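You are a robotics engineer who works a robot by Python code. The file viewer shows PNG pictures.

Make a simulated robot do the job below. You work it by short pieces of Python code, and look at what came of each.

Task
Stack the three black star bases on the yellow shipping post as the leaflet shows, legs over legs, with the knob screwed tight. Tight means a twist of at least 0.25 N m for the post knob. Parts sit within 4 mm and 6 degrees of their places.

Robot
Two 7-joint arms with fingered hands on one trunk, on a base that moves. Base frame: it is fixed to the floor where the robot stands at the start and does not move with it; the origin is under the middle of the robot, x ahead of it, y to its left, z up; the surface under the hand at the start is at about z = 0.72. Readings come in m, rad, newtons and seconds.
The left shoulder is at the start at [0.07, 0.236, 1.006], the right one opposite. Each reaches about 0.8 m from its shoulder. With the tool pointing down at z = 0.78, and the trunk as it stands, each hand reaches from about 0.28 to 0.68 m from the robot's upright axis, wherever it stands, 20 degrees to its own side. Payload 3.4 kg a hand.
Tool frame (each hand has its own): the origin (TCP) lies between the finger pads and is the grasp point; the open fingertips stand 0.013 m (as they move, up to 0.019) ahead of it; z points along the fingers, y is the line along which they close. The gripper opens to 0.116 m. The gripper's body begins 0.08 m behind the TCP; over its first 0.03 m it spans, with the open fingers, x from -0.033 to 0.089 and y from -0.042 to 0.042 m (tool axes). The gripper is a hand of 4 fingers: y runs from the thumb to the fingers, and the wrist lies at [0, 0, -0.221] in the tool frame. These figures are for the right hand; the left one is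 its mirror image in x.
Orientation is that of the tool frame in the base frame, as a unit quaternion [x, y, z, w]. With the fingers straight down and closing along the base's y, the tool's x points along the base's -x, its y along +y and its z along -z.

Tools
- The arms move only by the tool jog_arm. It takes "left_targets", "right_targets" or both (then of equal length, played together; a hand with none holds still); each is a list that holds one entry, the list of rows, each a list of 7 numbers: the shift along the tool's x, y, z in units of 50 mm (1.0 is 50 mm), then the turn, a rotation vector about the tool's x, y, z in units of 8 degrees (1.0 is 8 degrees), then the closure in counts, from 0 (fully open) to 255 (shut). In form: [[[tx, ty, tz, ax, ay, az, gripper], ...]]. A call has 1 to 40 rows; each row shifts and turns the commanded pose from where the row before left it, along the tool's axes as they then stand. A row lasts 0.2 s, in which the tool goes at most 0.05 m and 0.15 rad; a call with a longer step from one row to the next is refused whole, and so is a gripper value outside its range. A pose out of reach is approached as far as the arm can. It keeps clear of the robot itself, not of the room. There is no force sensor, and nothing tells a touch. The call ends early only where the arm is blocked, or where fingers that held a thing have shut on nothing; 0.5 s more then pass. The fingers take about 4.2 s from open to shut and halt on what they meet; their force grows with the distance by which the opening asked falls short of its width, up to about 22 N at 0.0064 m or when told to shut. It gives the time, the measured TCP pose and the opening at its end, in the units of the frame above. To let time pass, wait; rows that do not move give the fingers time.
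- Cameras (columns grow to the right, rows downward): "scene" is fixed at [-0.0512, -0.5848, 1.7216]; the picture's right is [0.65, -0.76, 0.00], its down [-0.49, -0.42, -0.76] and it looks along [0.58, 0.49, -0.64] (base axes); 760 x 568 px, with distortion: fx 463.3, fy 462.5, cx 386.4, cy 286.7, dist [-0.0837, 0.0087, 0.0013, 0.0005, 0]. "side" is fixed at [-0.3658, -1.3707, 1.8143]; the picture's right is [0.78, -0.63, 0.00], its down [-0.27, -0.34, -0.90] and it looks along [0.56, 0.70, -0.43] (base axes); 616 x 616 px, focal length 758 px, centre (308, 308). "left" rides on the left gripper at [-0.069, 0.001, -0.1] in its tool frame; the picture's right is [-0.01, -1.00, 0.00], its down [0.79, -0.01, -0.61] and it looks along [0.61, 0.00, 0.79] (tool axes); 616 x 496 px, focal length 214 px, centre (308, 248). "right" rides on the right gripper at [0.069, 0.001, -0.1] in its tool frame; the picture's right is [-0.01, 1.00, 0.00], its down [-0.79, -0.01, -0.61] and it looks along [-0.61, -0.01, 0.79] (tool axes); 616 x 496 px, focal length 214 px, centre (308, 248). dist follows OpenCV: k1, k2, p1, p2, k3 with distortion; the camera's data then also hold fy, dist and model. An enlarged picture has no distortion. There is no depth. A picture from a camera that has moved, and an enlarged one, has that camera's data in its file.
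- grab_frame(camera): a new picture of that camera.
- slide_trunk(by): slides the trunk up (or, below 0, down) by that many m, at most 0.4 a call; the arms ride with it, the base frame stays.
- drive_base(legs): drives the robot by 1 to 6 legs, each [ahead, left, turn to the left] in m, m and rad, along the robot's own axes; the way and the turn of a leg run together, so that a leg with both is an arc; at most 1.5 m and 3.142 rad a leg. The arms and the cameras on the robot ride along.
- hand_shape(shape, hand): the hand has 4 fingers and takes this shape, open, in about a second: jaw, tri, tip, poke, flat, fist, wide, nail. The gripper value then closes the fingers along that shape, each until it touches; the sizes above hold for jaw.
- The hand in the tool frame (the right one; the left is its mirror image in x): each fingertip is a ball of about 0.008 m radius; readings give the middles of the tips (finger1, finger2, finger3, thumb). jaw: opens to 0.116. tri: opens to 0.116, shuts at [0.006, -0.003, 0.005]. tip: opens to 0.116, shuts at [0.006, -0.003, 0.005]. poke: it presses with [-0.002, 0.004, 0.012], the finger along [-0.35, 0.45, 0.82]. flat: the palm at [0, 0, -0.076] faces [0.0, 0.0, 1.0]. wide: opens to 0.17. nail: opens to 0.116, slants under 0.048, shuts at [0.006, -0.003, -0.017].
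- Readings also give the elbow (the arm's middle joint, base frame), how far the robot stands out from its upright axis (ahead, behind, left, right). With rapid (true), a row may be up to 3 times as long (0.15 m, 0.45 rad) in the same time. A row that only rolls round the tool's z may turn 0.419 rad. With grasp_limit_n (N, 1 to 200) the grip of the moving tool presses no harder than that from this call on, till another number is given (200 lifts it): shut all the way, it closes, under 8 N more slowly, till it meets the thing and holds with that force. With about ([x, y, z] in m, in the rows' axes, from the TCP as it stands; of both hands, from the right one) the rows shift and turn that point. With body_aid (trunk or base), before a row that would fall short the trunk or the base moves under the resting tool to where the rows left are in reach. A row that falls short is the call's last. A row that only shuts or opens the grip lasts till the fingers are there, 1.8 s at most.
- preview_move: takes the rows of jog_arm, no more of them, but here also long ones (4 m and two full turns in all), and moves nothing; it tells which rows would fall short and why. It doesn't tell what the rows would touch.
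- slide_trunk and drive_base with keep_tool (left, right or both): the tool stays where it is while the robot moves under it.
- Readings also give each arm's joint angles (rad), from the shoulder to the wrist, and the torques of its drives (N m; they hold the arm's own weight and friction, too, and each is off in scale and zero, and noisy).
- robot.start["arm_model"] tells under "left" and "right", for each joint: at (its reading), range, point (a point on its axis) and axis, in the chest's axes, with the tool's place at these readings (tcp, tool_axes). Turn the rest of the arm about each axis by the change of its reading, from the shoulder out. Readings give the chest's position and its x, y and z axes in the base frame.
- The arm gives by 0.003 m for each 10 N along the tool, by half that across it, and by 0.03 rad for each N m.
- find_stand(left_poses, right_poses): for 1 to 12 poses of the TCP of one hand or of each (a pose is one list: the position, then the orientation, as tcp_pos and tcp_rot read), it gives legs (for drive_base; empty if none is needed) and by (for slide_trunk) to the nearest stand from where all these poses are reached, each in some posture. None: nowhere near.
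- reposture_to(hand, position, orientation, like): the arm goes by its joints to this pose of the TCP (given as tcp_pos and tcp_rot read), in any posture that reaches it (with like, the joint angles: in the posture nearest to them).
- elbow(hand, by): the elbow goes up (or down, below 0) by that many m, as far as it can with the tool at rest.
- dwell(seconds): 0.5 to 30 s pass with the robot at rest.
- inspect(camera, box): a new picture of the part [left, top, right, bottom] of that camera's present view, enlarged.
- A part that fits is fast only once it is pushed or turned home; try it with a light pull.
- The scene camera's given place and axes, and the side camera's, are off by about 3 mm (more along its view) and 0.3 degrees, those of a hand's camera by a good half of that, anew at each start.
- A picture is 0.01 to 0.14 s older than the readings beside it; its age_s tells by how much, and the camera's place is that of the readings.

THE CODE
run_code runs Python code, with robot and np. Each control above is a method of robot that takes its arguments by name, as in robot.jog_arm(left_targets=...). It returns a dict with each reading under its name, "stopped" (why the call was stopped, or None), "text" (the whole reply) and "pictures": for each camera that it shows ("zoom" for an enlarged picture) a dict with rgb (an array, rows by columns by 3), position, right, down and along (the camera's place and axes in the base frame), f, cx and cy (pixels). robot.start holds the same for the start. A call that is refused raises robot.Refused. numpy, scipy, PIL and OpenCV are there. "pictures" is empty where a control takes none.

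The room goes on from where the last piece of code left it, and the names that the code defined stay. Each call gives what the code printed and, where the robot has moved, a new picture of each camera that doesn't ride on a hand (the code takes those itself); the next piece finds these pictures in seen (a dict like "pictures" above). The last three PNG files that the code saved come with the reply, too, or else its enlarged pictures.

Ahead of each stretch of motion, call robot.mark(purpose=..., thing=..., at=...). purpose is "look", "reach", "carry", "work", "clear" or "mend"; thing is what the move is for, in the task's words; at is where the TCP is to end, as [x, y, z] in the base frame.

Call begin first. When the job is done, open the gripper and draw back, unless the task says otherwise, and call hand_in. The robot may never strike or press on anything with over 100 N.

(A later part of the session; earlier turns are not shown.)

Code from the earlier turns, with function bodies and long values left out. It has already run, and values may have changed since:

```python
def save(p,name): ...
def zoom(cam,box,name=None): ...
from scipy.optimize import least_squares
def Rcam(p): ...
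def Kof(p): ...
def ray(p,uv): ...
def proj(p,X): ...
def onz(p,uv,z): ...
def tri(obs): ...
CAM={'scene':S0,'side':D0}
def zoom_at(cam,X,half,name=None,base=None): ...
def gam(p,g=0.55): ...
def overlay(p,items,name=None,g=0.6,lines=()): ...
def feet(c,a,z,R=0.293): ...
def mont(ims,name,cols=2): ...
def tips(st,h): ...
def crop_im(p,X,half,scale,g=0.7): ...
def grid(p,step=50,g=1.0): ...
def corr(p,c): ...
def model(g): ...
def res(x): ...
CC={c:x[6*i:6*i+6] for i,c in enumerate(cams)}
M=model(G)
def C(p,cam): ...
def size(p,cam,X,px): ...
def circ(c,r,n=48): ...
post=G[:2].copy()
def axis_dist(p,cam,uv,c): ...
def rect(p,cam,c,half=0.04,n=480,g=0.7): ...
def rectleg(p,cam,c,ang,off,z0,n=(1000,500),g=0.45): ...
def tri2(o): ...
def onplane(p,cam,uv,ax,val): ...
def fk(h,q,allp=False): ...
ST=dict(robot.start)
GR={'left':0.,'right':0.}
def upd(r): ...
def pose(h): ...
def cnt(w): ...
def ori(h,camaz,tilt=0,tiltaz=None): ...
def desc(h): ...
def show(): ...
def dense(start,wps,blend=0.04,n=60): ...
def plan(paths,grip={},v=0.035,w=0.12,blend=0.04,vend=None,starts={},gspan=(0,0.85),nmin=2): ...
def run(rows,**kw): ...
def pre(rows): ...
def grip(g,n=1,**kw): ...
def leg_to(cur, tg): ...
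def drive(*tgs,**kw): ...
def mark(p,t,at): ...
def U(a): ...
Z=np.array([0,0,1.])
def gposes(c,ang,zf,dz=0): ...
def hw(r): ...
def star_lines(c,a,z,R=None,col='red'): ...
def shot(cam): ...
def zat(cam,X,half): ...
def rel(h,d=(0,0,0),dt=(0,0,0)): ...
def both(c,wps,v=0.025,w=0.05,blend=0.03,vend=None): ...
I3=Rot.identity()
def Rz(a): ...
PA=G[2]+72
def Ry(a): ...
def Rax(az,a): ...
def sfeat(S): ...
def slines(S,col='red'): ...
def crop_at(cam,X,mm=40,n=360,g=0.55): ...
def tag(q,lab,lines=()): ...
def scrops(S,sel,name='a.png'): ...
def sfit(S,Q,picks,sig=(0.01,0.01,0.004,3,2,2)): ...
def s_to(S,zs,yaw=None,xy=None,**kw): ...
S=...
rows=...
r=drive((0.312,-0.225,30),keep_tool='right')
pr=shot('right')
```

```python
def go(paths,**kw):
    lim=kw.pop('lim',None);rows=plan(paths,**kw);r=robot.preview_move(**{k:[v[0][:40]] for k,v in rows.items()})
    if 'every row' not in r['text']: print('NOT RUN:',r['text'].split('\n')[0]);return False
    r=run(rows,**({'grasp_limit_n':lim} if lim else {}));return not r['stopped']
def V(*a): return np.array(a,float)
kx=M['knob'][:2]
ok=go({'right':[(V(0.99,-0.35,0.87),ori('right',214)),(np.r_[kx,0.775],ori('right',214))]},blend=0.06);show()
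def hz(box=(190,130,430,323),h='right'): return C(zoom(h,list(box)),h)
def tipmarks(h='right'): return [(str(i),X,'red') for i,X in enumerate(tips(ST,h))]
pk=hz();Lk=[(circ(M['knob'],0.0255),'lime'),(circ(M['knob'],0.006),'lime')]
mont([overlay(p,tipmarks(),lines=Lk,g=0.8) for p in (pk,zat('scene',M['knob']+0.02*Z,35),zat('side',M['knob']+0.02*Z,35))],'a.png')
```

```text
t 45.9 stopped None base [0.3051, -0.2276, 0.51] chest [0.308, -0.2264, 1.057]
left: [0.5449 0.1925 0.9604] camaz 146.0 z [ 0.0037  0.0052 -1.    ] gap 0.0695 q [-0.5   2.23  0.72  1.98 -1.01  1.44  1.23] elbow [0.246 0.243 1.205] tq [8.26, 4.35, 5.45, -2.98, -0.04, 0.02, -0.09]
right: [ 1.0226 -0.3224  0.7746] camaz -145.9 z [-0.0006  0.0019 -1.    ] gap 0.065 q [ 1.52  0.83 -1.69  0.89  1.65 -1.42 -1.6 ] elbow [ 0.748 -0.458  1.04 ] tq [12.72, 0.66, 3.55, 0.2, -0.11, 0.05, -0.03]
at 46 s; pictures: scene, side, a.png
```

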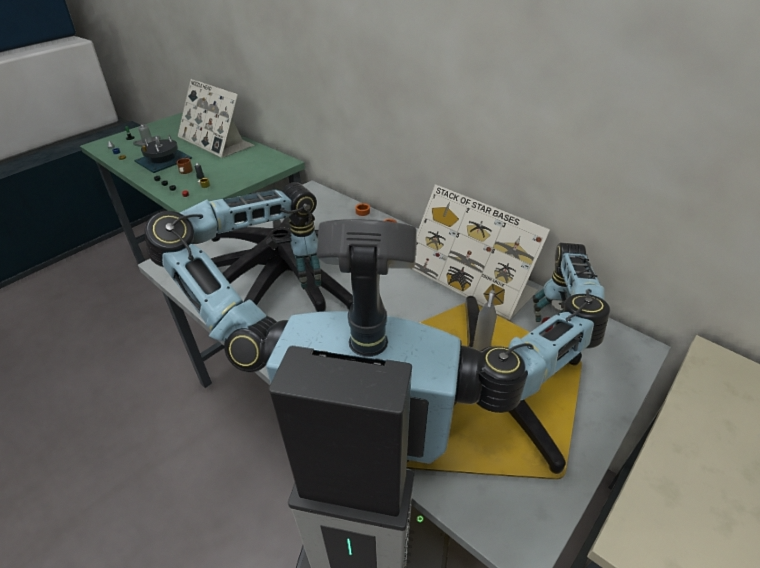

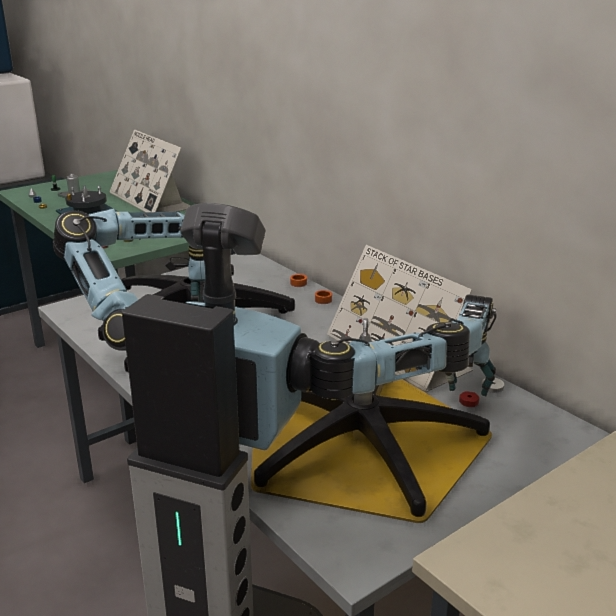

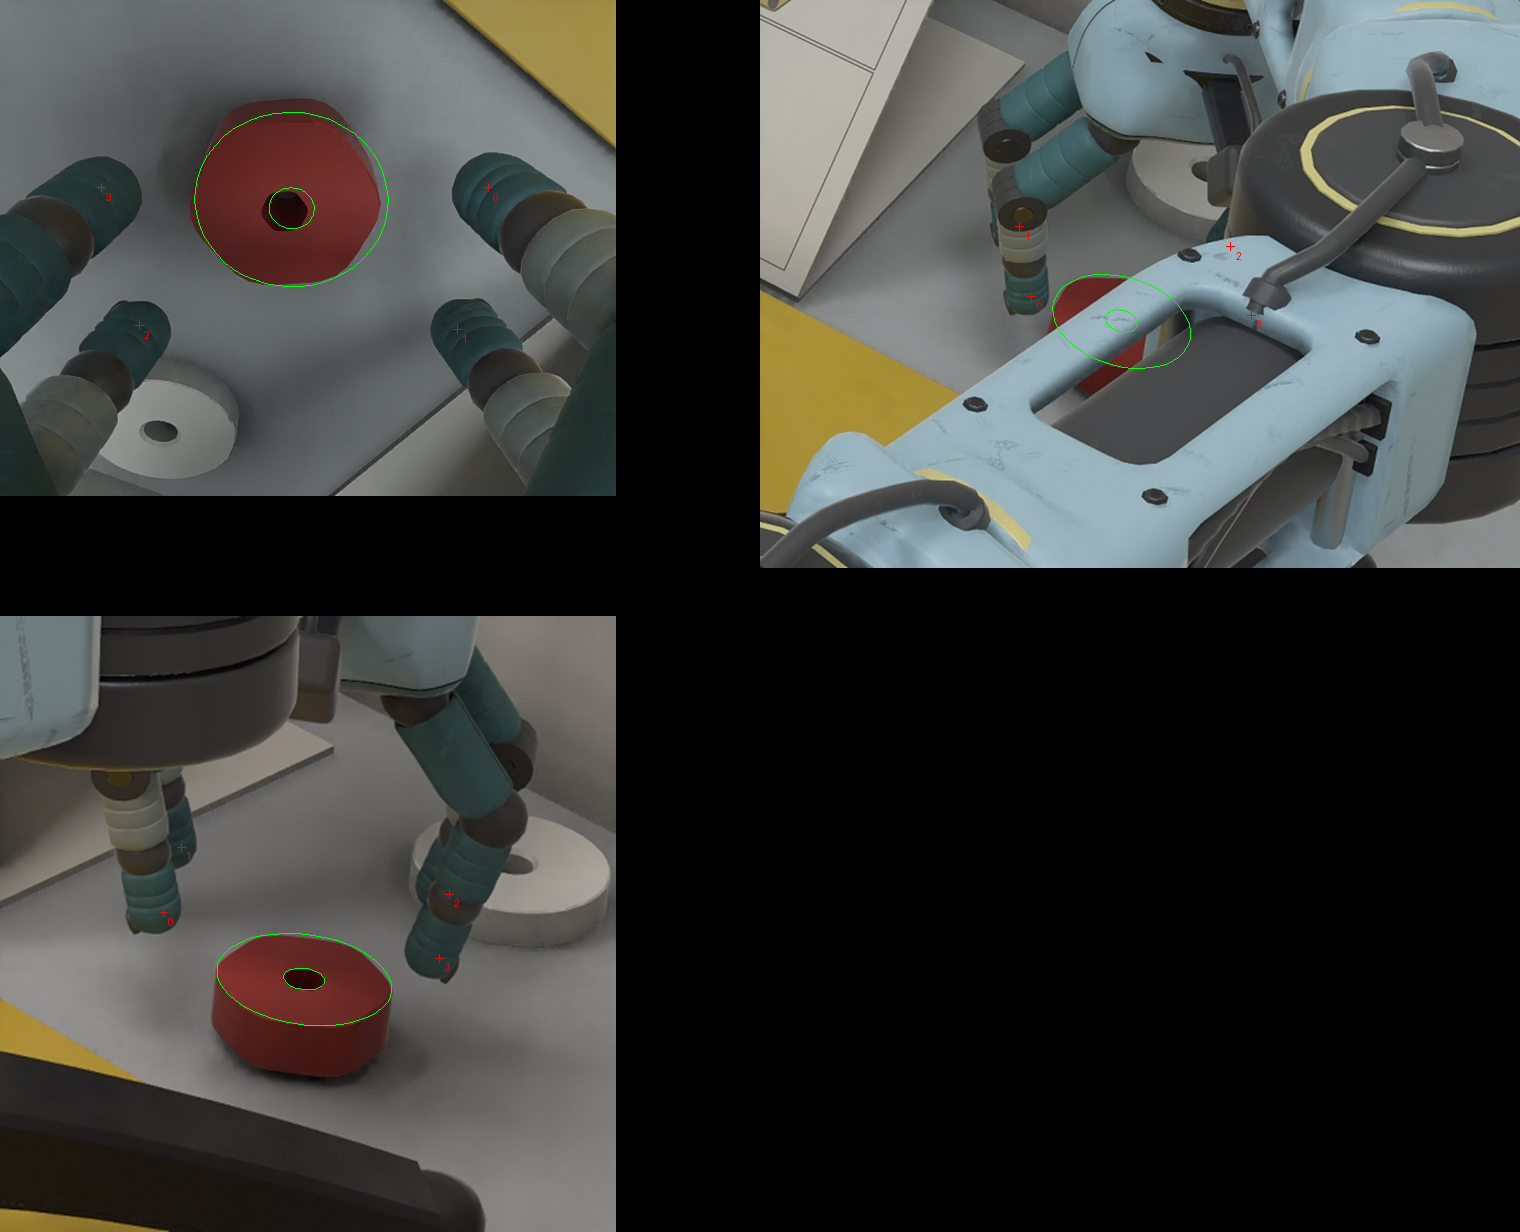

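```python
HC=dict(position=V(0.069,0.001,-0.1),right=V(-0.0102,1,0.0019),down=V(-0.7944,-0.007,-0.6074),along=V(-0.6074,-0.0076,0.7944))
HC=corr(HC,CC['right'])
def toolcam(p):
    q=dict(p);q.update({k:HC[k] for k in('position','right','down','along')});return q
tp=np.array([[0.019,0.0408,0.005],[-0.019,0.0408,0.005],[-0.019,-0.0408,0.005],[0.019,-0.0408,0.005]]);ob=np.array([(491,190.5),(462,330),(140,332),(103,194.5)])
s=least_squares(lambda c:np.r_[(proj(corr(toolcam(pk),c),tp)-ob).ravel()/1.5,c[:3]/0.0015,c[3:]/np.radians(0.12)],np.zeros(6),x_scale=1e-3)
print(s.x*1000,s.fun.round(1));HC=corr(HC,s.x)
def hand_point(p,uv,z):
    """world point (in the right hand's reading frame) on level z"""
    o,v=ray(toolcam(p),uv);P_,R=pose('right');o=P_+R.apply(o);v=R.apply(v);return o+v*(z-o[2])/v[2]
print(hand_point(pk,(285,210),0.7439),M['knob'],hand_point(pk,(159,432),0.7346),M['washer'])
kk=hand_point(pk,(285,210),0.7439)
if np.linalg.norm(kk-M['knob'])<0.005:
    go({'right':[(np.r_[kk[:2],0.7395],ori('right',214))]},grip={'right':cnt(0.056)},v=0.015)
    grip({'right':255},grasp_limit_n=10);show();print(ST['right_fingertips'])
    pk=hz();mont([overlay(p,[],g=0.8) for p in (pk,zat('side',M['knob']+0.02*Z,35))],'a.png')
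```

```text
[ 0.8916 -0.4305 -1.9415 -0.149   0.003  -0.1668] [ 0.5  0.1  0.1 -0.3 -1.   0.   0.3  0.1  0.6 -0.3 -1.3 -0.1  0.  -0.1]
[ 1.0235 -0.3263  0.7439] [ 1.0228 -0.3239  0.7439] [ 1.1374 -0.3134  0.7346] [ 1.1373 -0.3103  0.7346]
t 49.1 stopped None base [0.3051, -0.2276, 0.51] chest [0.3081, -0.2264, 1.057]
left: [0.545  0.1925 0.9604] camaz 146.0 z [ 0.0037  0.0052 -1.    ] gap 0.0695 q [-0.5   2.23  0.72  1.98 -1.01  1.44  1.23] elbow [0.246 0.243 1.205] tq [8.24, 4.26, 5.49, -2.89, -0.03, 0.02, -0.1]
right: [ 1.0223 -0.3248  0.7404] camaz -146.0 z [ 0.0018 -0.0057 -1.    ] gap 0.0342 q [ 1.44  0.81 -1.69  0.84  1.64 -1.36 -1.62] elbow [ 0.749 -0.451  1.024] tq [12.82, 1.07, 3.4, -0.18, -0.12, 0.04, -0.08]
[[0.0192, 0.0251, 0.0052], [-0.0196, 0.0254, 0.004], [-0.0193, -0.0258, 0.0047], [0.0189, -0.0217, 0.0036]]
at 49 s; pictures: scene, side, a.png
```

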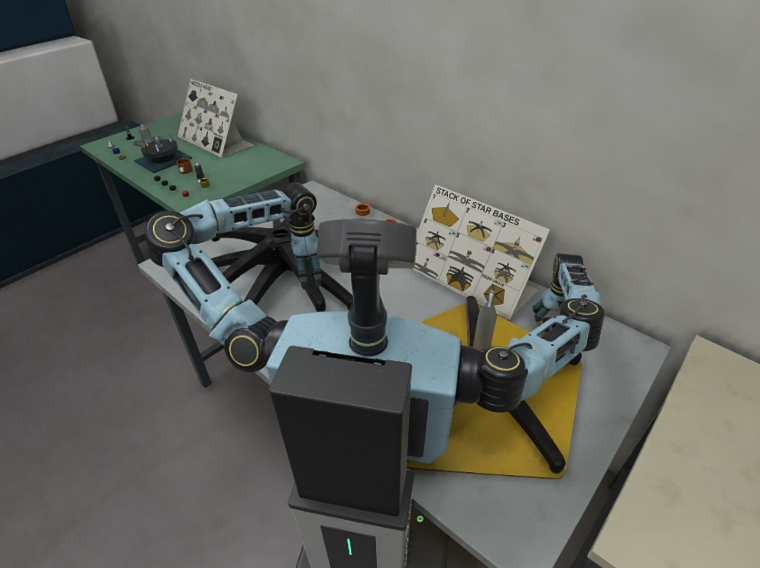

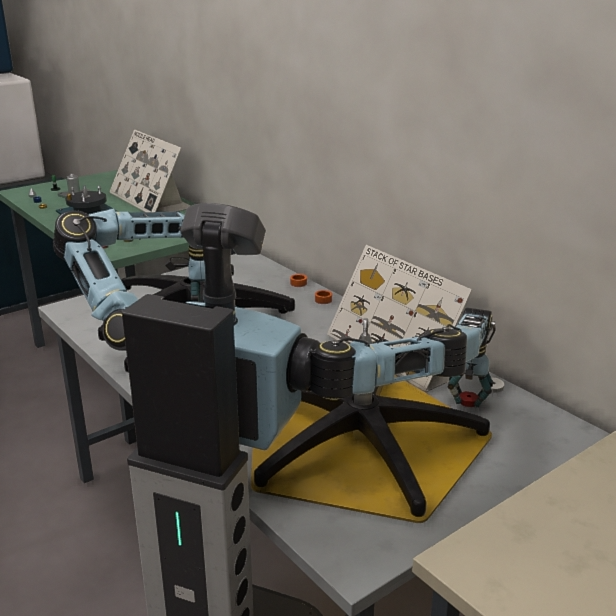

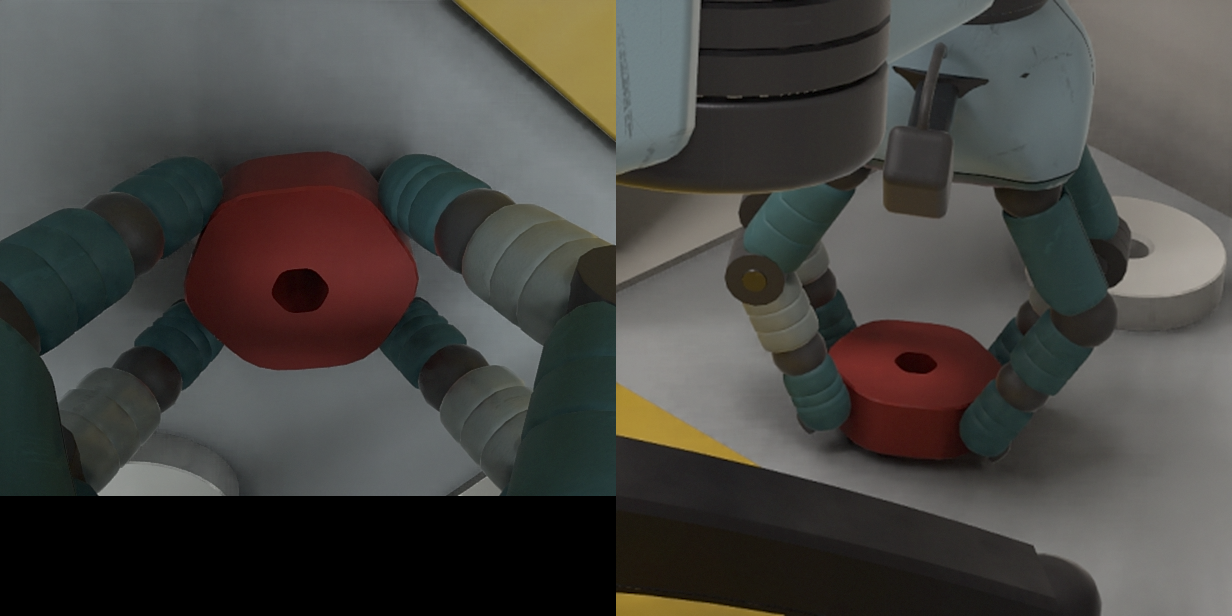

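```python
KS=V(0.765,-0.578,0.7395)
mark('carry','post knob',KS)
ok=go({'right':[(V(1.015,-0.33,0.835),ori('right',214)),(KS+[0.04,0.03,0.095],ori('right',199)),(KS+[0,0,0.02],ori('right',197)),(KS,ori('right',197))]},blend=0.05,vend=0.01);show()
pk=hz();mont([overlay(p,[],g=0.8) for p in (pk,zat('side',KS+0.02*Z,45))],'a.png')
```

```text
t 53.3 stopped None base [0.3051, -0.2276, 0.51] chest [0.3053, -0.2283, 1.0556]
left: [0.5448 0.1924 0.9604] camaz 146.0 z [ 0.0037  0.0052 -1.    ] gap 0.0695 q [-0.51  2.23  0.73  1.97 -1.01  1.44  1.23] elbow [0.242 0.242 1.205] tq [8.03, 4.81, 5.49, -2.89, -0.03, 0.03, -0.1]
right: [ 0.7651 -0.5784  0.7398] camaz -163.0 z [-0.0009  0.0059 -1.    ] gap 0.0342 q [ 1.61  2.17 -1.9   2.06  1.41 -1.32 -1.44] elbow [ 0.486 -0.675  1.042] tq [-0.92, -0.34, 3.64, 1.48, 0.07, 0.12, -0.06]
at 53 s; pictures: scene, side, a.png
```

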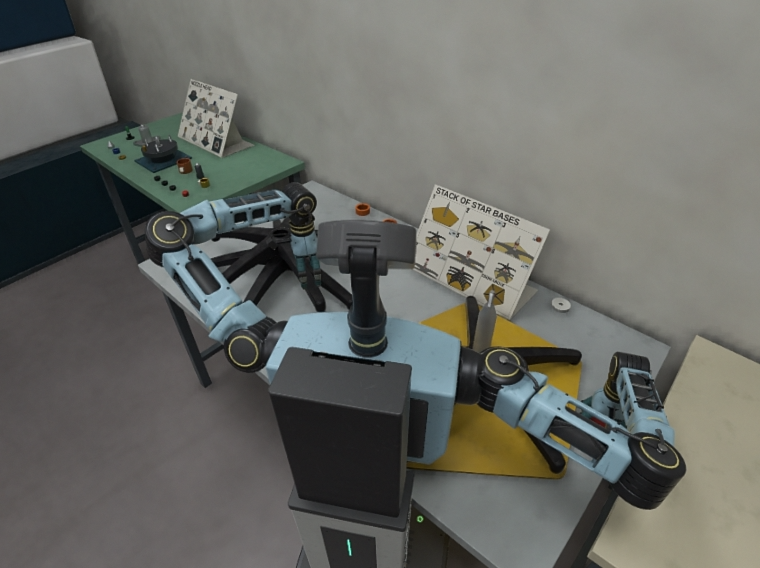

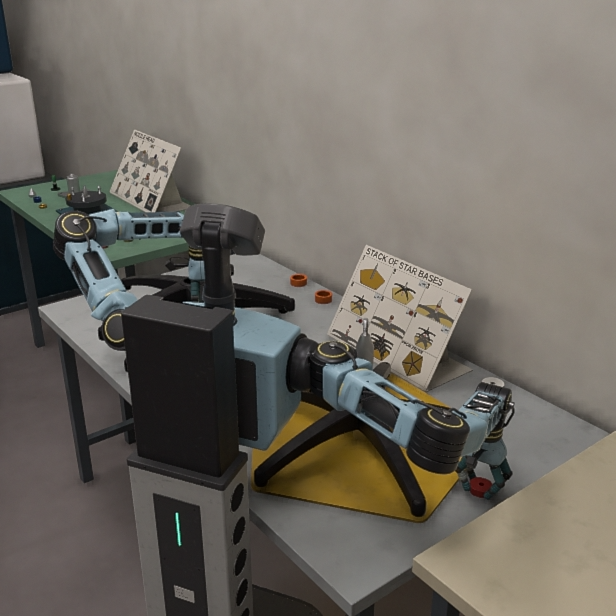

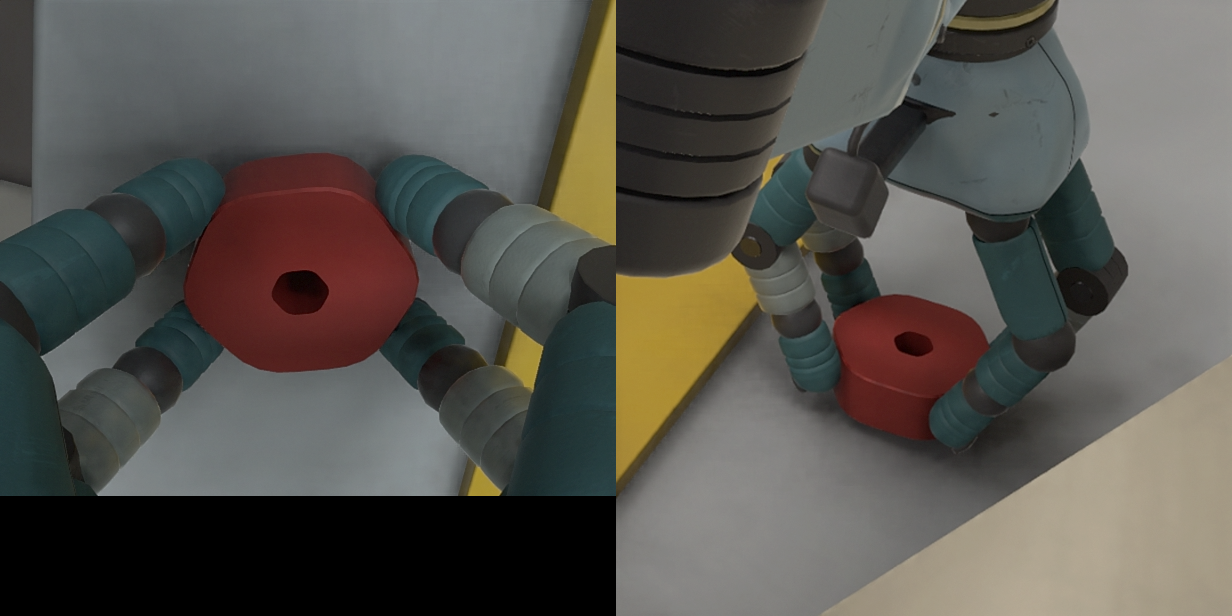

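```python
mark('clear','post knob',KS+[0,0,0.06])
grip({'right':cnt(0.05)});print(ST['right_finger_gap'])
go({'right':[(KS+[0,0,0.03],ori('right',197)),(KS+[0.02,0.01,0.085],ori('right',196,4))]})
WX=V(1.1374,-0.3134,0.7315)
mark('reach','washer',WX)
upd(robot.hand_shape(shape='tip',hand='right'));GR['right']=0;print(ST['right_fingertips'],ST['t'])
Rw=ori('right',188,31);PP=V(0.014,0,0.005)
def pin(X,R): return (np.array(X)-R.apply(PP),R)
ok=go({'right':[pin(V(0.99,-0.39,0.85),ori('right',190,22)),pin(WX+[0,0,0.035],Rw)]},grip={'right':cnt(0.078)},blend=0.08);show();print(ST['right_fingertips'])
pk=hz((170,100,450,325));mont([overlay(p,tipmarks(),g=0.8) for p in (pk,zat('side',WX+0.02*Z,45),zat('scene',WX+0.02*Z,45))],'a.png')
```

```text
0.0511
[[0.0193, 0.0634, 0.0053], [-0.0195, 0.064, 0.0051], [-0.0195, -0.0654, 0.0055], [0.0192, -0.0646, 0.0051]] 56.8
t 60.4 stopped None base [0.3051, -0.2276, 0.51] chest [0.3083, -0.2274, 1.0562]
left: [0.5448 0.1924 0.9605] camaz 146.0 z [ 0.0037  0.0052 -1.    ] gap 0.0695 q [-0.5   2.23  0.72  1.98 -1.01  1.45  1.23] elbow [0.243 0.243 1.207] tq [7.81, 4.24, 5.48, -3.1, -0.01, 0.02, -0.12]
right: [ 1.1453 -0.3114  0.7762] camaz -172.1 z [ 0.5069  0.0739 -0.8588] gap 0.0793 q [ 1.44  0.75 -1.66  0.71  1.43 -0.87 -1.14] elbow [ 0.75  -0.438  1.023] tq [12.68, 0.35, 2.82, -0.08, -0.29, 0.47, -0.04]
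[[0.0188, 0.0469, 0.0047], [-0.0197, 0.0474, 0.0047], [-0.0195, -0.0473, 0.0048], [0.019, -0.0474, 0.0047]]
at 60 s; pictures: scene, side, a.png
```

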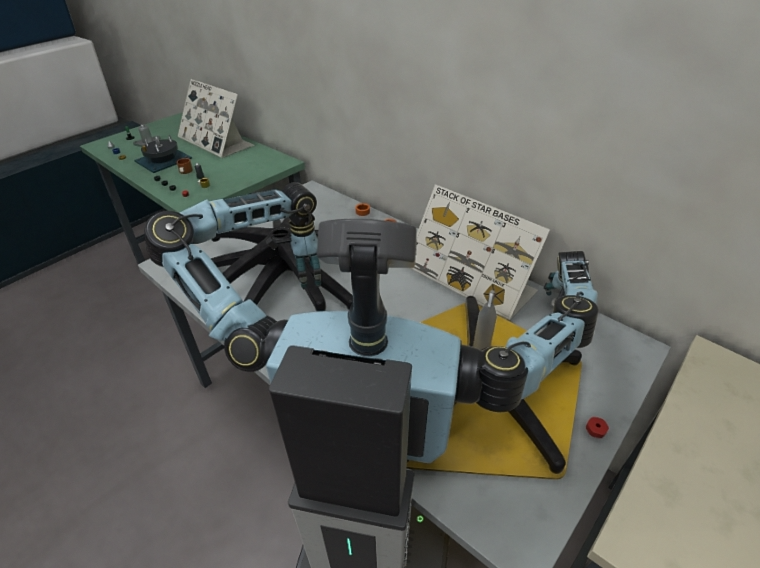

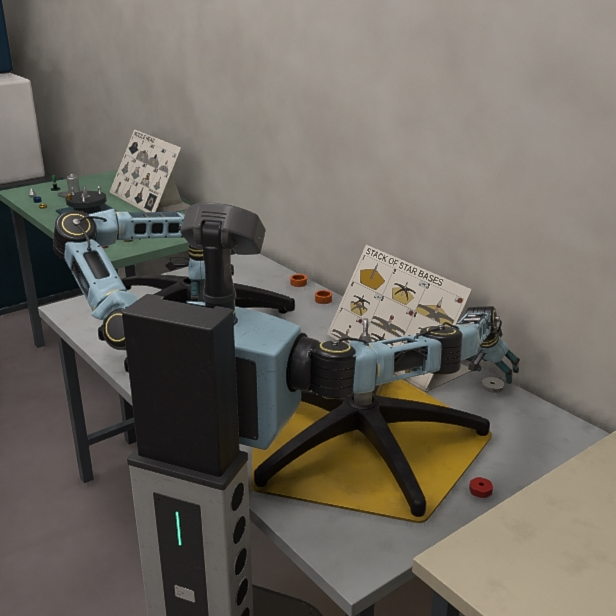

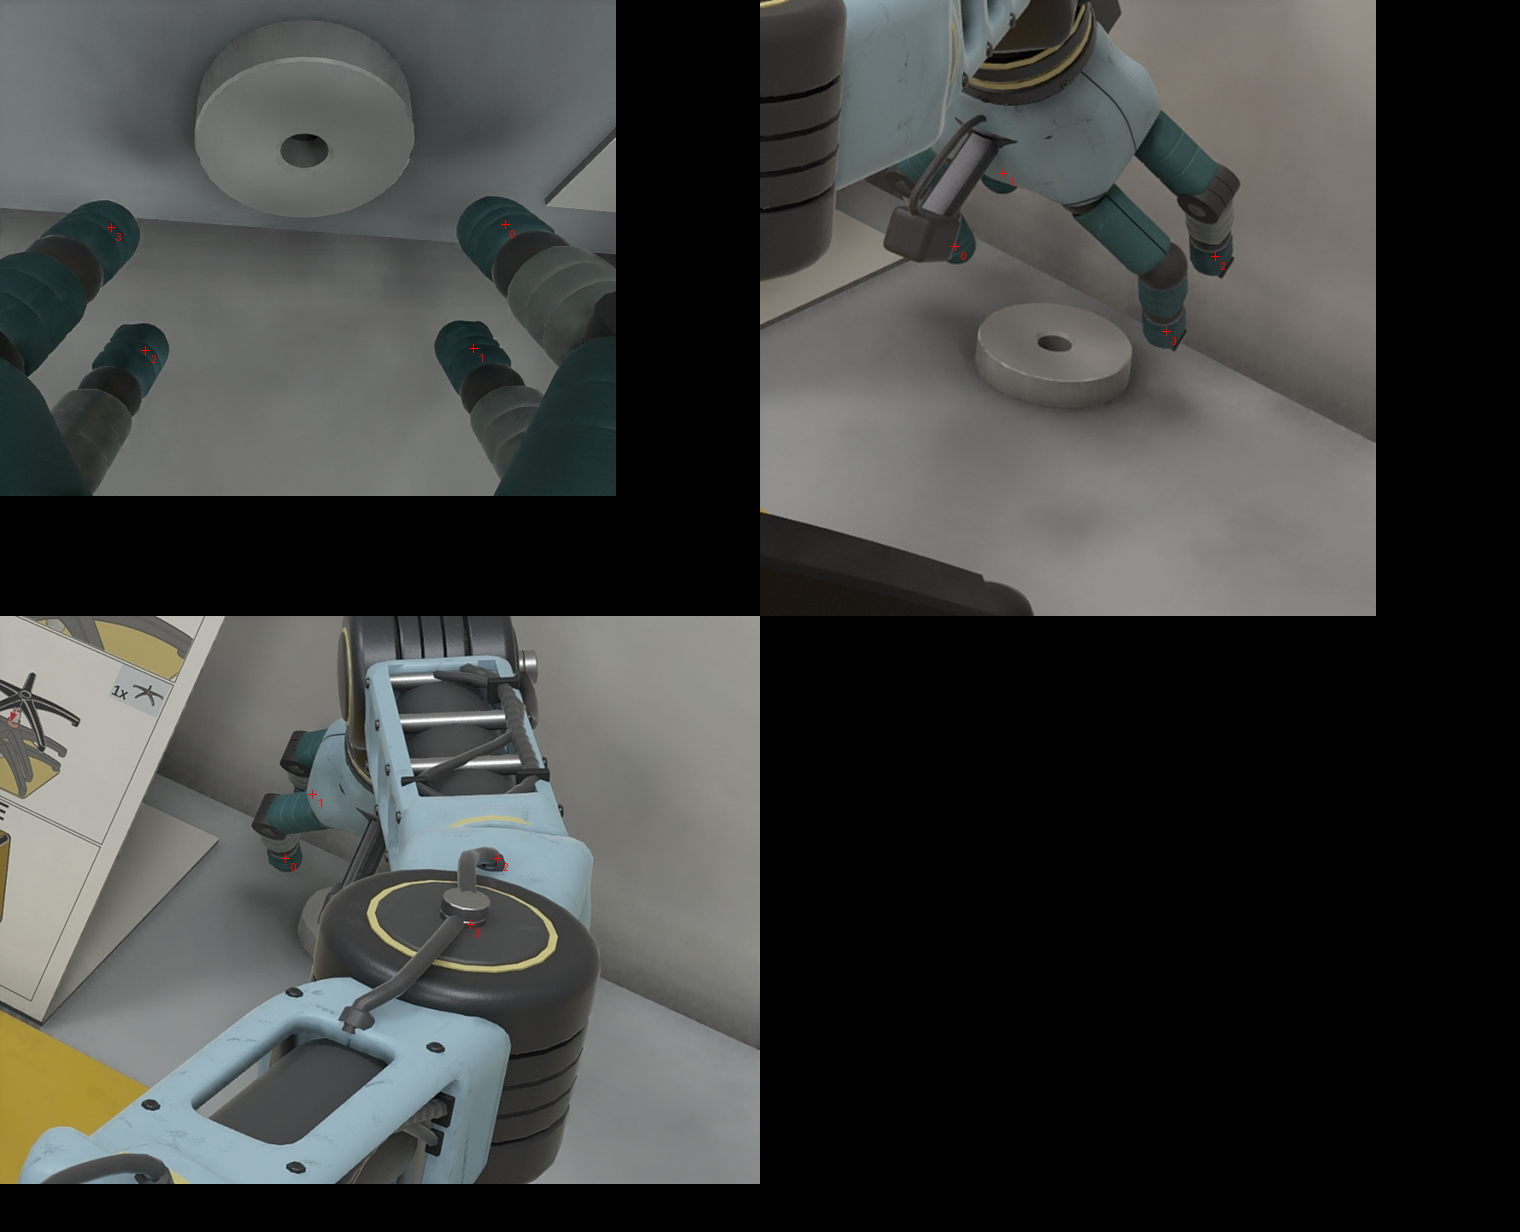

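```python
def worldcam(p):
    q=toolcam(p);P_,R=pose('right');q['position']=P_+R.apply(HC['position'])
    for k in('right','down','along'): q[k]=R.apply(HC[k])
    return q
def fitcircle(q,pts,r,c0):
    def f(c): return [np.linalg.norm((onz(q,u,c[2])-c)[:2])-r for u in pts]
    s=least_squares(f,c0,x_scale=1e-3);return s.x,(s.fun*1000).round(2)
q=worldcam(pk)
print(hand_point(pk,(304,151),0.7346))
print(fitcircle(q,[(194.5,135),(414.5,135),(304,57),(304,217.5)],0.0299,WX))
print(tips(ST,'right'))
```

```text
[ 1.1344 -0.3113  0.7346]
(array([ 1.1365, -0.3109,  0.7338]), array([-0.05, -0.04,  0.06,  0.03]))
[[ 1.1252 -0.2668  0.7627]
 [ 1.1578 -0.2618  0.7824]
 [ 1.1709 -0.3556  0.7819]
 [ 1.1381 -0.3602  0.7623]]
at 60 s; pictures: none, as the robot has not moved
```

```python
PP=V(0.019,0,0.0047)
ok=go({'right':[pin(V(1.1345,-0.3112,0.7310),Rw)]},grip={'right':cnt(0.072)},v=0.012)
if ok:
    grip({'right':cnt(0.05)},grasp_limit_n=10);show();print(ST['right_fingertips']);print(tips(ST,'right'))
    pk=hz((170,100,450,325));mont([overlay(p,[],g=0.8) for p in (pk,zat('side',WX+0.02*Z,35))],'a.png')
```

```text
t 64.0 stopped None base [0.3051, -0.2276, 0.51] chest [0.3082, -0.2273, 1.0562]
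left: [0.5449 0.1925 0.9604] camaz 146.0 z [ 0.0037  0.0052 -1.    ] gap 0.0695 q [-0.5   2.23  0.72  1.98 -1.01  1.45  1.23] elbow [0.243 0.243 1.207] tq [8.05, 4.45, 5.48, -2.95, -0.03, 0.02, -0.1]
right: [ 1.1478 -0.3123  0.744 ] camaz -171.8 z [ 0.513   0.0653 -0.8559] gap 0.0486 q [ 1.36  0.68 -1.64  0.6   1.44 -0.81 -1.19] elbow [ 0.753 -0.418  1.007] tq [13.42, 0.81, 2.16, -0.14, -0.22, 0.41, -0.06]
[[0.0185, 0.0361, 0.0046], [-0.0187, 0.0261, 0.0037], [-0.0192, -0.0268, 0.0037], [0.0185, -0.0342, 0.0044]]
[[ 1.1295 -0.2785  0.7302]
 [ 1.1619 -0.2839  0.7503]
 [ 1.1697 -0.3362  0.751 ]
 [ 1.1391 -0.3481  0.7309]]
at 64 s; pictures: scene, side, a.png
```

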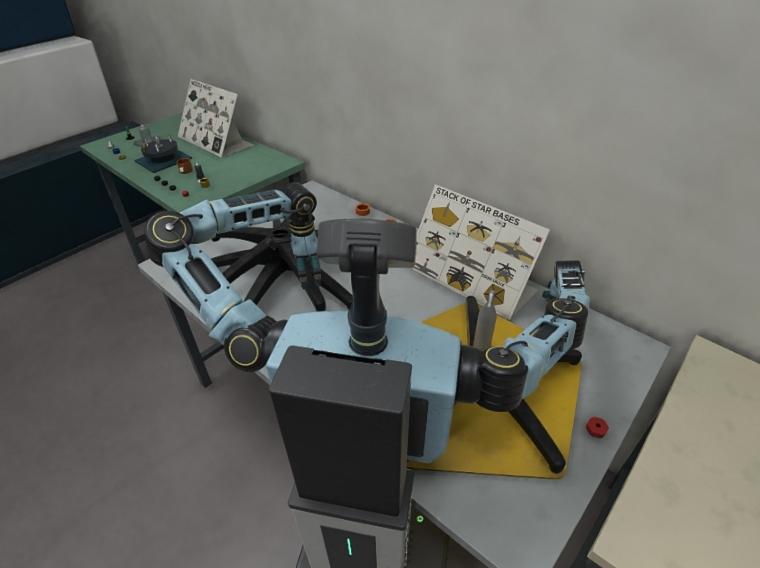

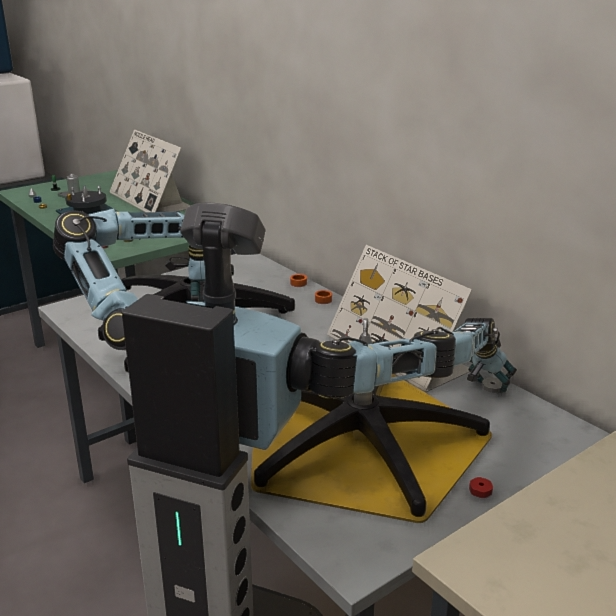

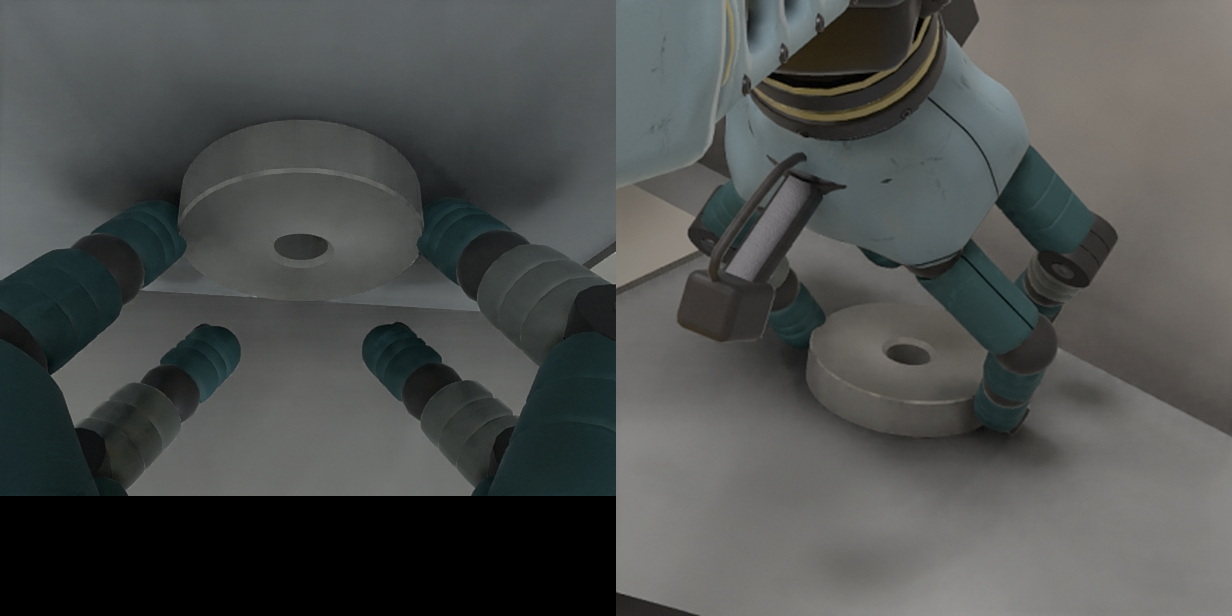

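```python
WS=V(0.862,-0.565,0.7310)
mark('carry','washer',pin(WS,ori('right',185,31))[0])
Rw2=ori('right',185,31)
ok=go({'right':[pin(V(1.130,-0.312,0.755),Rw)]},v=0.008)
pk=hz((170,100,450,325));ft=np.array(ST['right_fingertips']);print(ft,ST['right_finger_gap'])
if ok and ft[0,1]-ft[3,1]>0.068:
    ok=go({'right':[pin(V(1.09,-0.335,0.835),Rw),pin(WS+[0.015,0.02,0.10],Rw2),pin(WS+[0,0,0.018],Rw2)]},blend=0.04,v=0.03);show();print(ST['right_fingertips'])
mont([overlay(p,[],g=0.8) for p in (pk,hz((170,100,450,325)),zat('side',pose('right')[0],50))],'a.png')
```

```text
[[ 0.0195  0.0373  0.0046]
 [-0.0188  0.0303  0.0045]
 [-0.0188 -0.0301  0.0038]
 [ 0.0185 -0.0342  0.0044]] 0.0505
t 70.8 stopped None base [0.3051, -0.2276, 0.51] chest [0.3063, -0.2282, 1.056]
left: [0.545  0.1921 0.9605] camaz 146.0 z [ 0.0018  0.0057 -1.    ] gap 0.0695 q [-0.51  2.23  0.73  1.97 -1.01  1.44  1.23] elbow [0.245 0.243 1.204] tq [8.41, 4.18, 5.5, -2.77, -0.03, 0.01, -0.1]
right: [ 0.8759 -0.564   0.7636] camaz -175.1 z [ 0.517   0.0413 -0.855 ] gap 0.0492 q [ 1.63  2.17 -1.94  2.08  1.12 -0.82 -1.07] elbow [ 0.485 -0.674  1.04 ] tq [0.19, -1.1, 5.07, 1.23, -0.25, 0.44, -0.07]
[[0.0194, 0.0363, 0.0062], [-0.0194, 0.0279, 0.0041], [-0.0181, -0.0272, 0.0039], [0.0185, -0.0342, 0.0044]]
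at 71 s; pictures: scene, side, a.png
```

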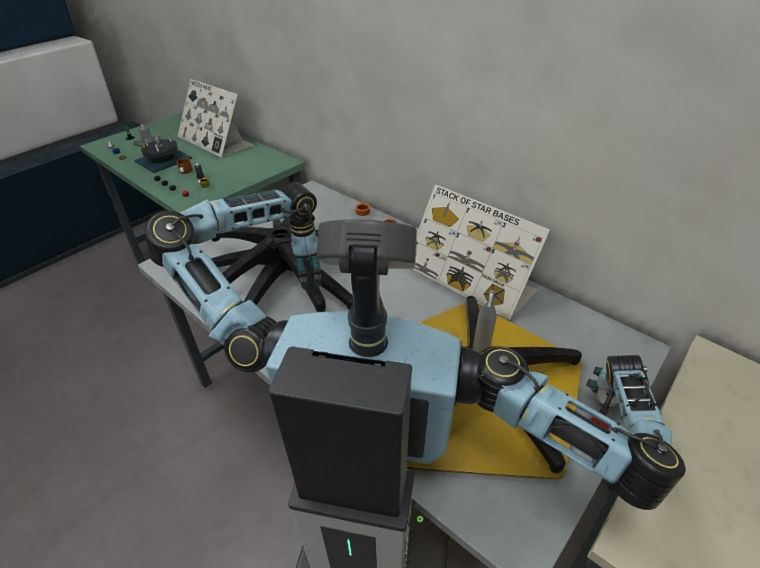

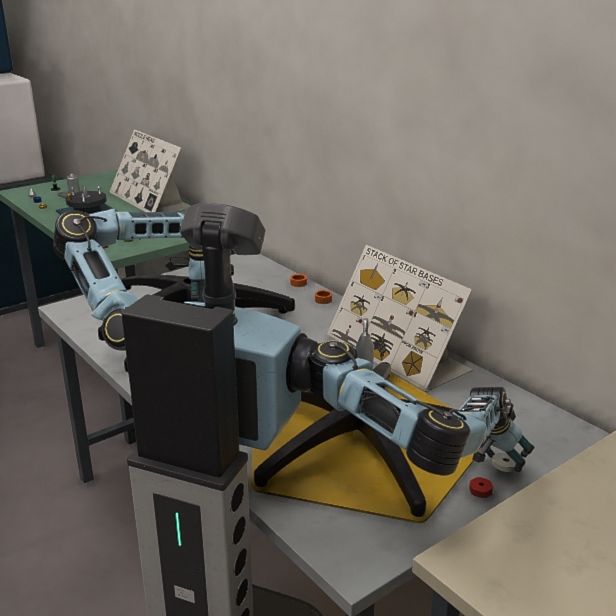

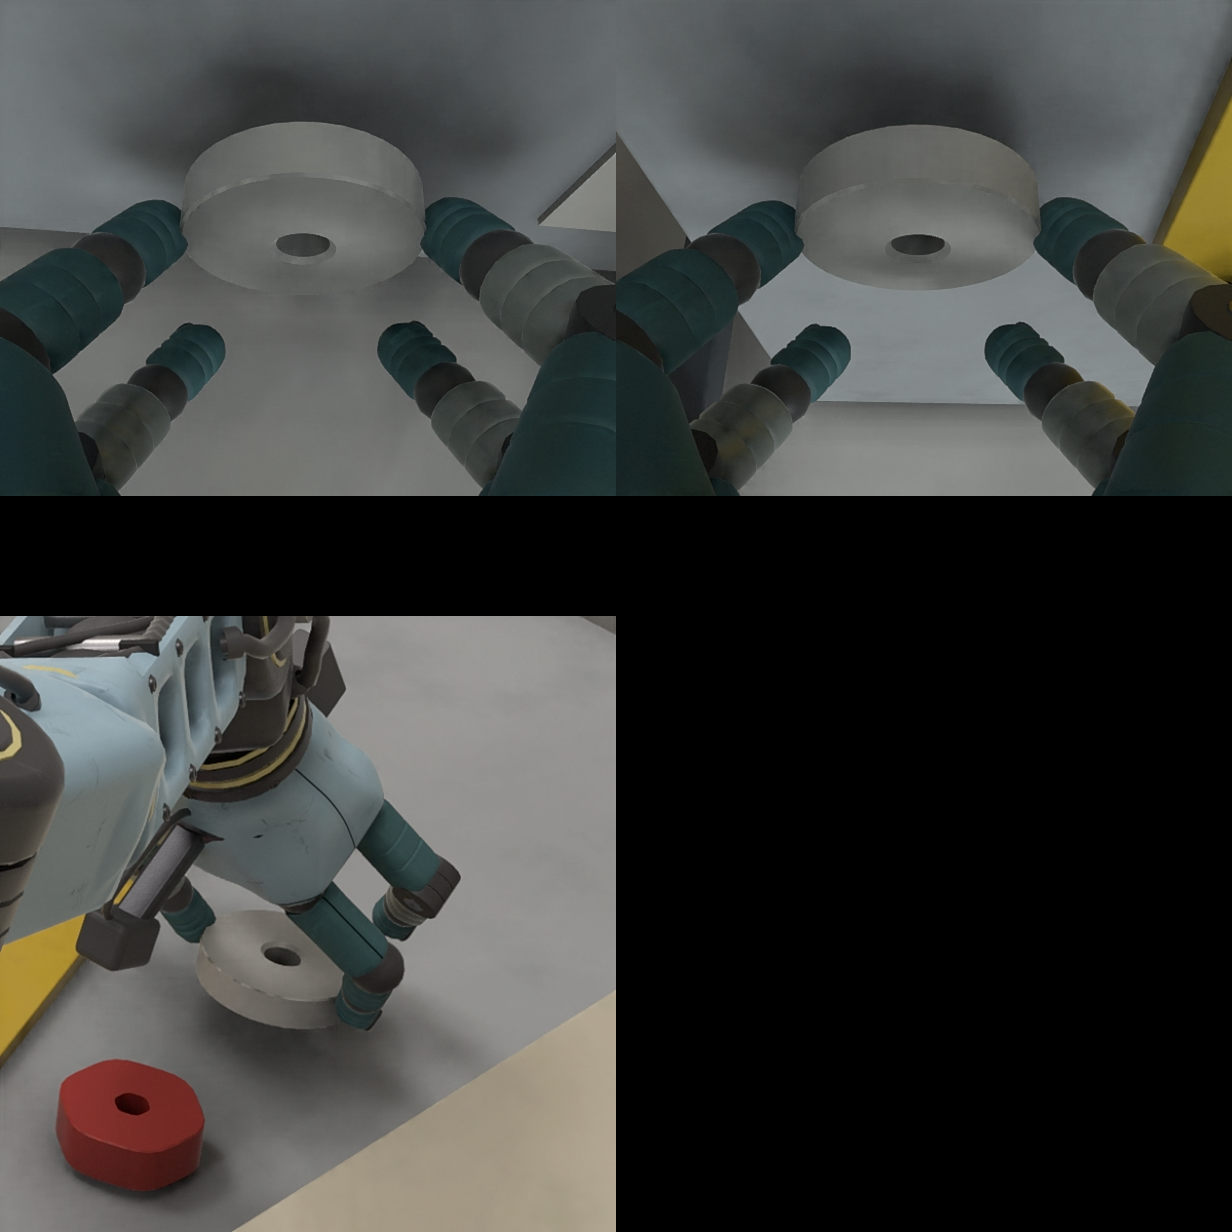

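```python
ok=go({'right':[pin(WS,Rw2)]},v=0.007)
mark('clear','washer',V(0.98,-0.42,1.03))
grip({'right':cnt(0.074)});print(ST['right_fingertips'])
ok=go({'right':[pin(WS+[0,0,0.06],Rw2),pin(V(0.99,-0.40,1.02),ori('right',190,50))]},grip={'right':cnt(0.078)},blend=0.03)
mark('reach','first orange spacer ring',M['ring2'])
if ok: upd(robot.slide_trunk(by=0.08))
show()
mont([overlay(zat(c,(WS+KS)/2,40),[],g=0.8) for c in CAM],'a.png')
```

```text
[[0.0188, 0.0444, 0.0038], [-0.0182, 0.0434, 0.0055], [-0.0186, -0.0452, 0.0053], [0.0189, -0.0461, 0.0061]]
t 78.5 stopped None base [0.3051, -0.2276, 0.51] chest [0.308, -0.228, 1.1347]
left: [0.5447 0.1923 1.0405] camaz 146.0 z [ 0.0037  0.0052 -1.    ] gap 0.0695 q [-0.5   2.23  0.72  1.98 -1.01  1.44  1.23] elbow [0.246 0.241 1.287] tq [8.01, 3.99, 5.63, -3.02, -0.04, 0.1, -0.13]
right: [ 0.9961 -0.3979  1.1171] camaz -170.0 z [ 0.756   0.1335 -0.6408] gap 0.0768 q [ 1.91  1.61 -1.5   1.97  1.16 -1.27 -0.87] elbow [ 0.631 -0.63   1.145] tq [5.67, -3.29, 4.91, -0.21, -0.43, 0.45, -0.1]
at 78 s; pictures: scene, side, a.png
```

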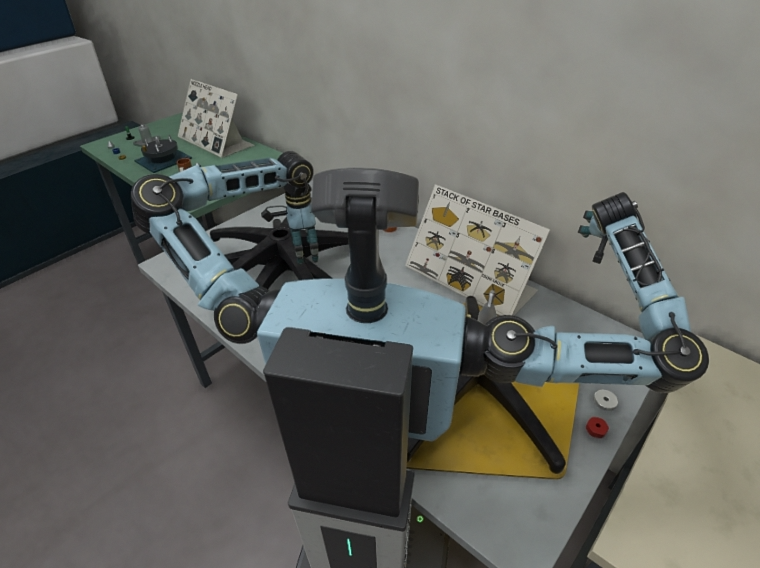

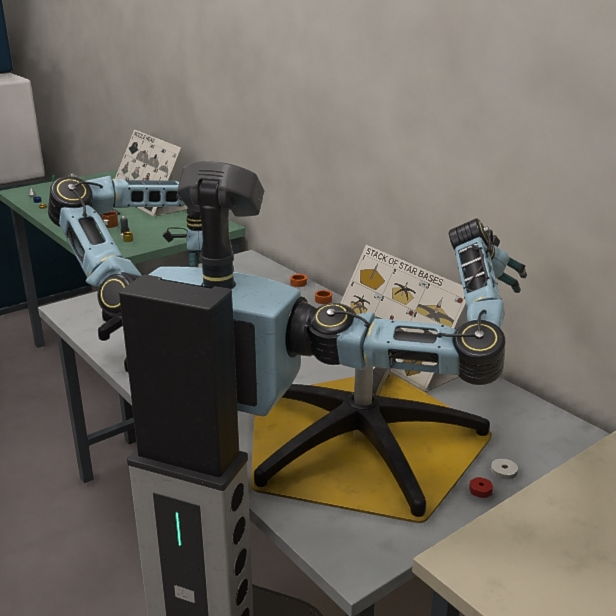

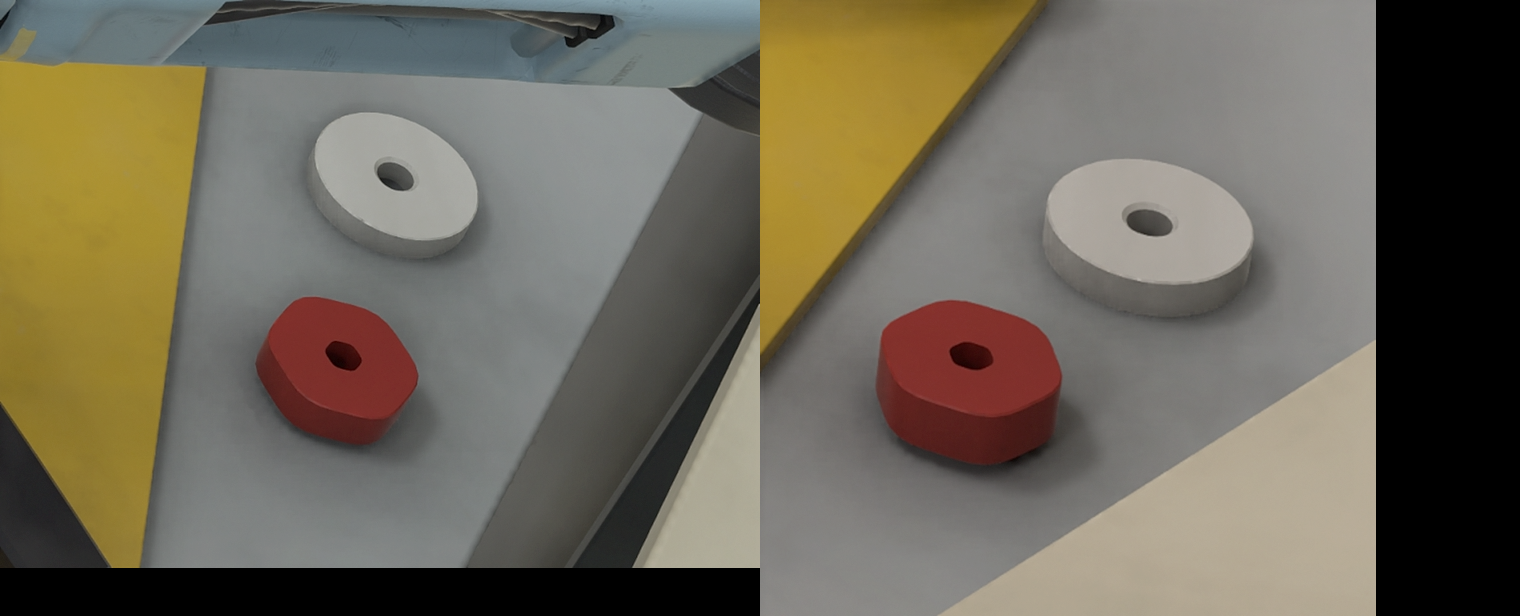

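```python
pa=zat('scene',(WS+KS)/2,40);pb=zat('side',(WS+KS)/2,40)
WS2=tri([(pa,(396,173.5)),(pb,(390,219.5))]);KS2=tri([(pa,(343.5,355.5)),(pb,(211,356))]);print(WS2,KS2)
r=drive((0.315,0.43,29.2));show()
if not r['stopped']:
    RX=np.r_[M['ring2'][:2],0.738];Rr=ori('right',195,54)
    ok=go({'right':[pin(RX+[-0.04,-0.015,0.20],Rr),pin(RX+[-0.008,-0.002,0.04],Rr)]},grip={'right':cnt(0.08)},blend=0.08);show()
    pk=hz((170,60,450,285));mont([overlay(p,tipmarks(),g=0.8,lines=[(circ(M['ring2'],0.0297),'lime')]) for p in (worldcam(pk),zat('side',RX+0.02*Z,45),zat('scene',RX+0.02*Z,45))],'a.png')
```

```text
(array([ 0.8664, -0.5612,  0.7344]), [0.1, 0.1]) (array([ 0.7653, -0.5758,  0.7439]), [0.1, 0.1])
t 82.2 stopped None base [0.3192, 0.4266, 0.514] chest [0.3235, 0.4266, 1.1357]
left: [0.5606 0.8494 1.0413] camaz 146.2 z [ 0.0023  0.0077 -1.    ] gap 0.0695 q [-0.5   2.23  0.72  1.98 -1.01  1.44  1.23] elbow [0.258 0.899 1.283] tq [7.8, 4.73, 5.46, -3.14, -0.05, -0.02, -0.12]
right: [1.0111 0.2601 1.1177] camaz -170.0 z [ 0.7565  0.138  -0.6393] gap 0.0768 q [ 1.91  1.61 -1.5   1.97  1.16 -1.27 -0.87] elbow [0.646 0.027 1.144] tq [5.05, -3.8, 5.07, -0.2, -0.48, 0.59, -0.09]
t 85.3 stopped None base [0.3191, 0.4265, 0.514] chest [0.3233, 0.43, 1.1371]
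left: [0.5606 0.8502 1.0401] camaz 146.2 z [ 0.0037  0.0052 -1.    ] gap 0.0695 q [-0.5   2.23  0.72  1.98 -1.01  1.44  1.23] elbow [0.259 0.899 1.286] tq [7.81, 4.53, 5.49, -3.02, -0.03, 0.03, -0.12]
right: [1.1301 0.3999 0.7955] camaz -164.7 z [ 0.7806  0.2102 -0.5886] gap 0.0787 q [ 1.25  0.9  -1.76  1.18  0.41 -0.5  -0.14] elbow [0.751 0.173 1.067] tq [11.14, 1.67, 4.22, -0.21, -0.48, 0.2, -0.03]
at 85 s; pictures: scene, side, a.png
```

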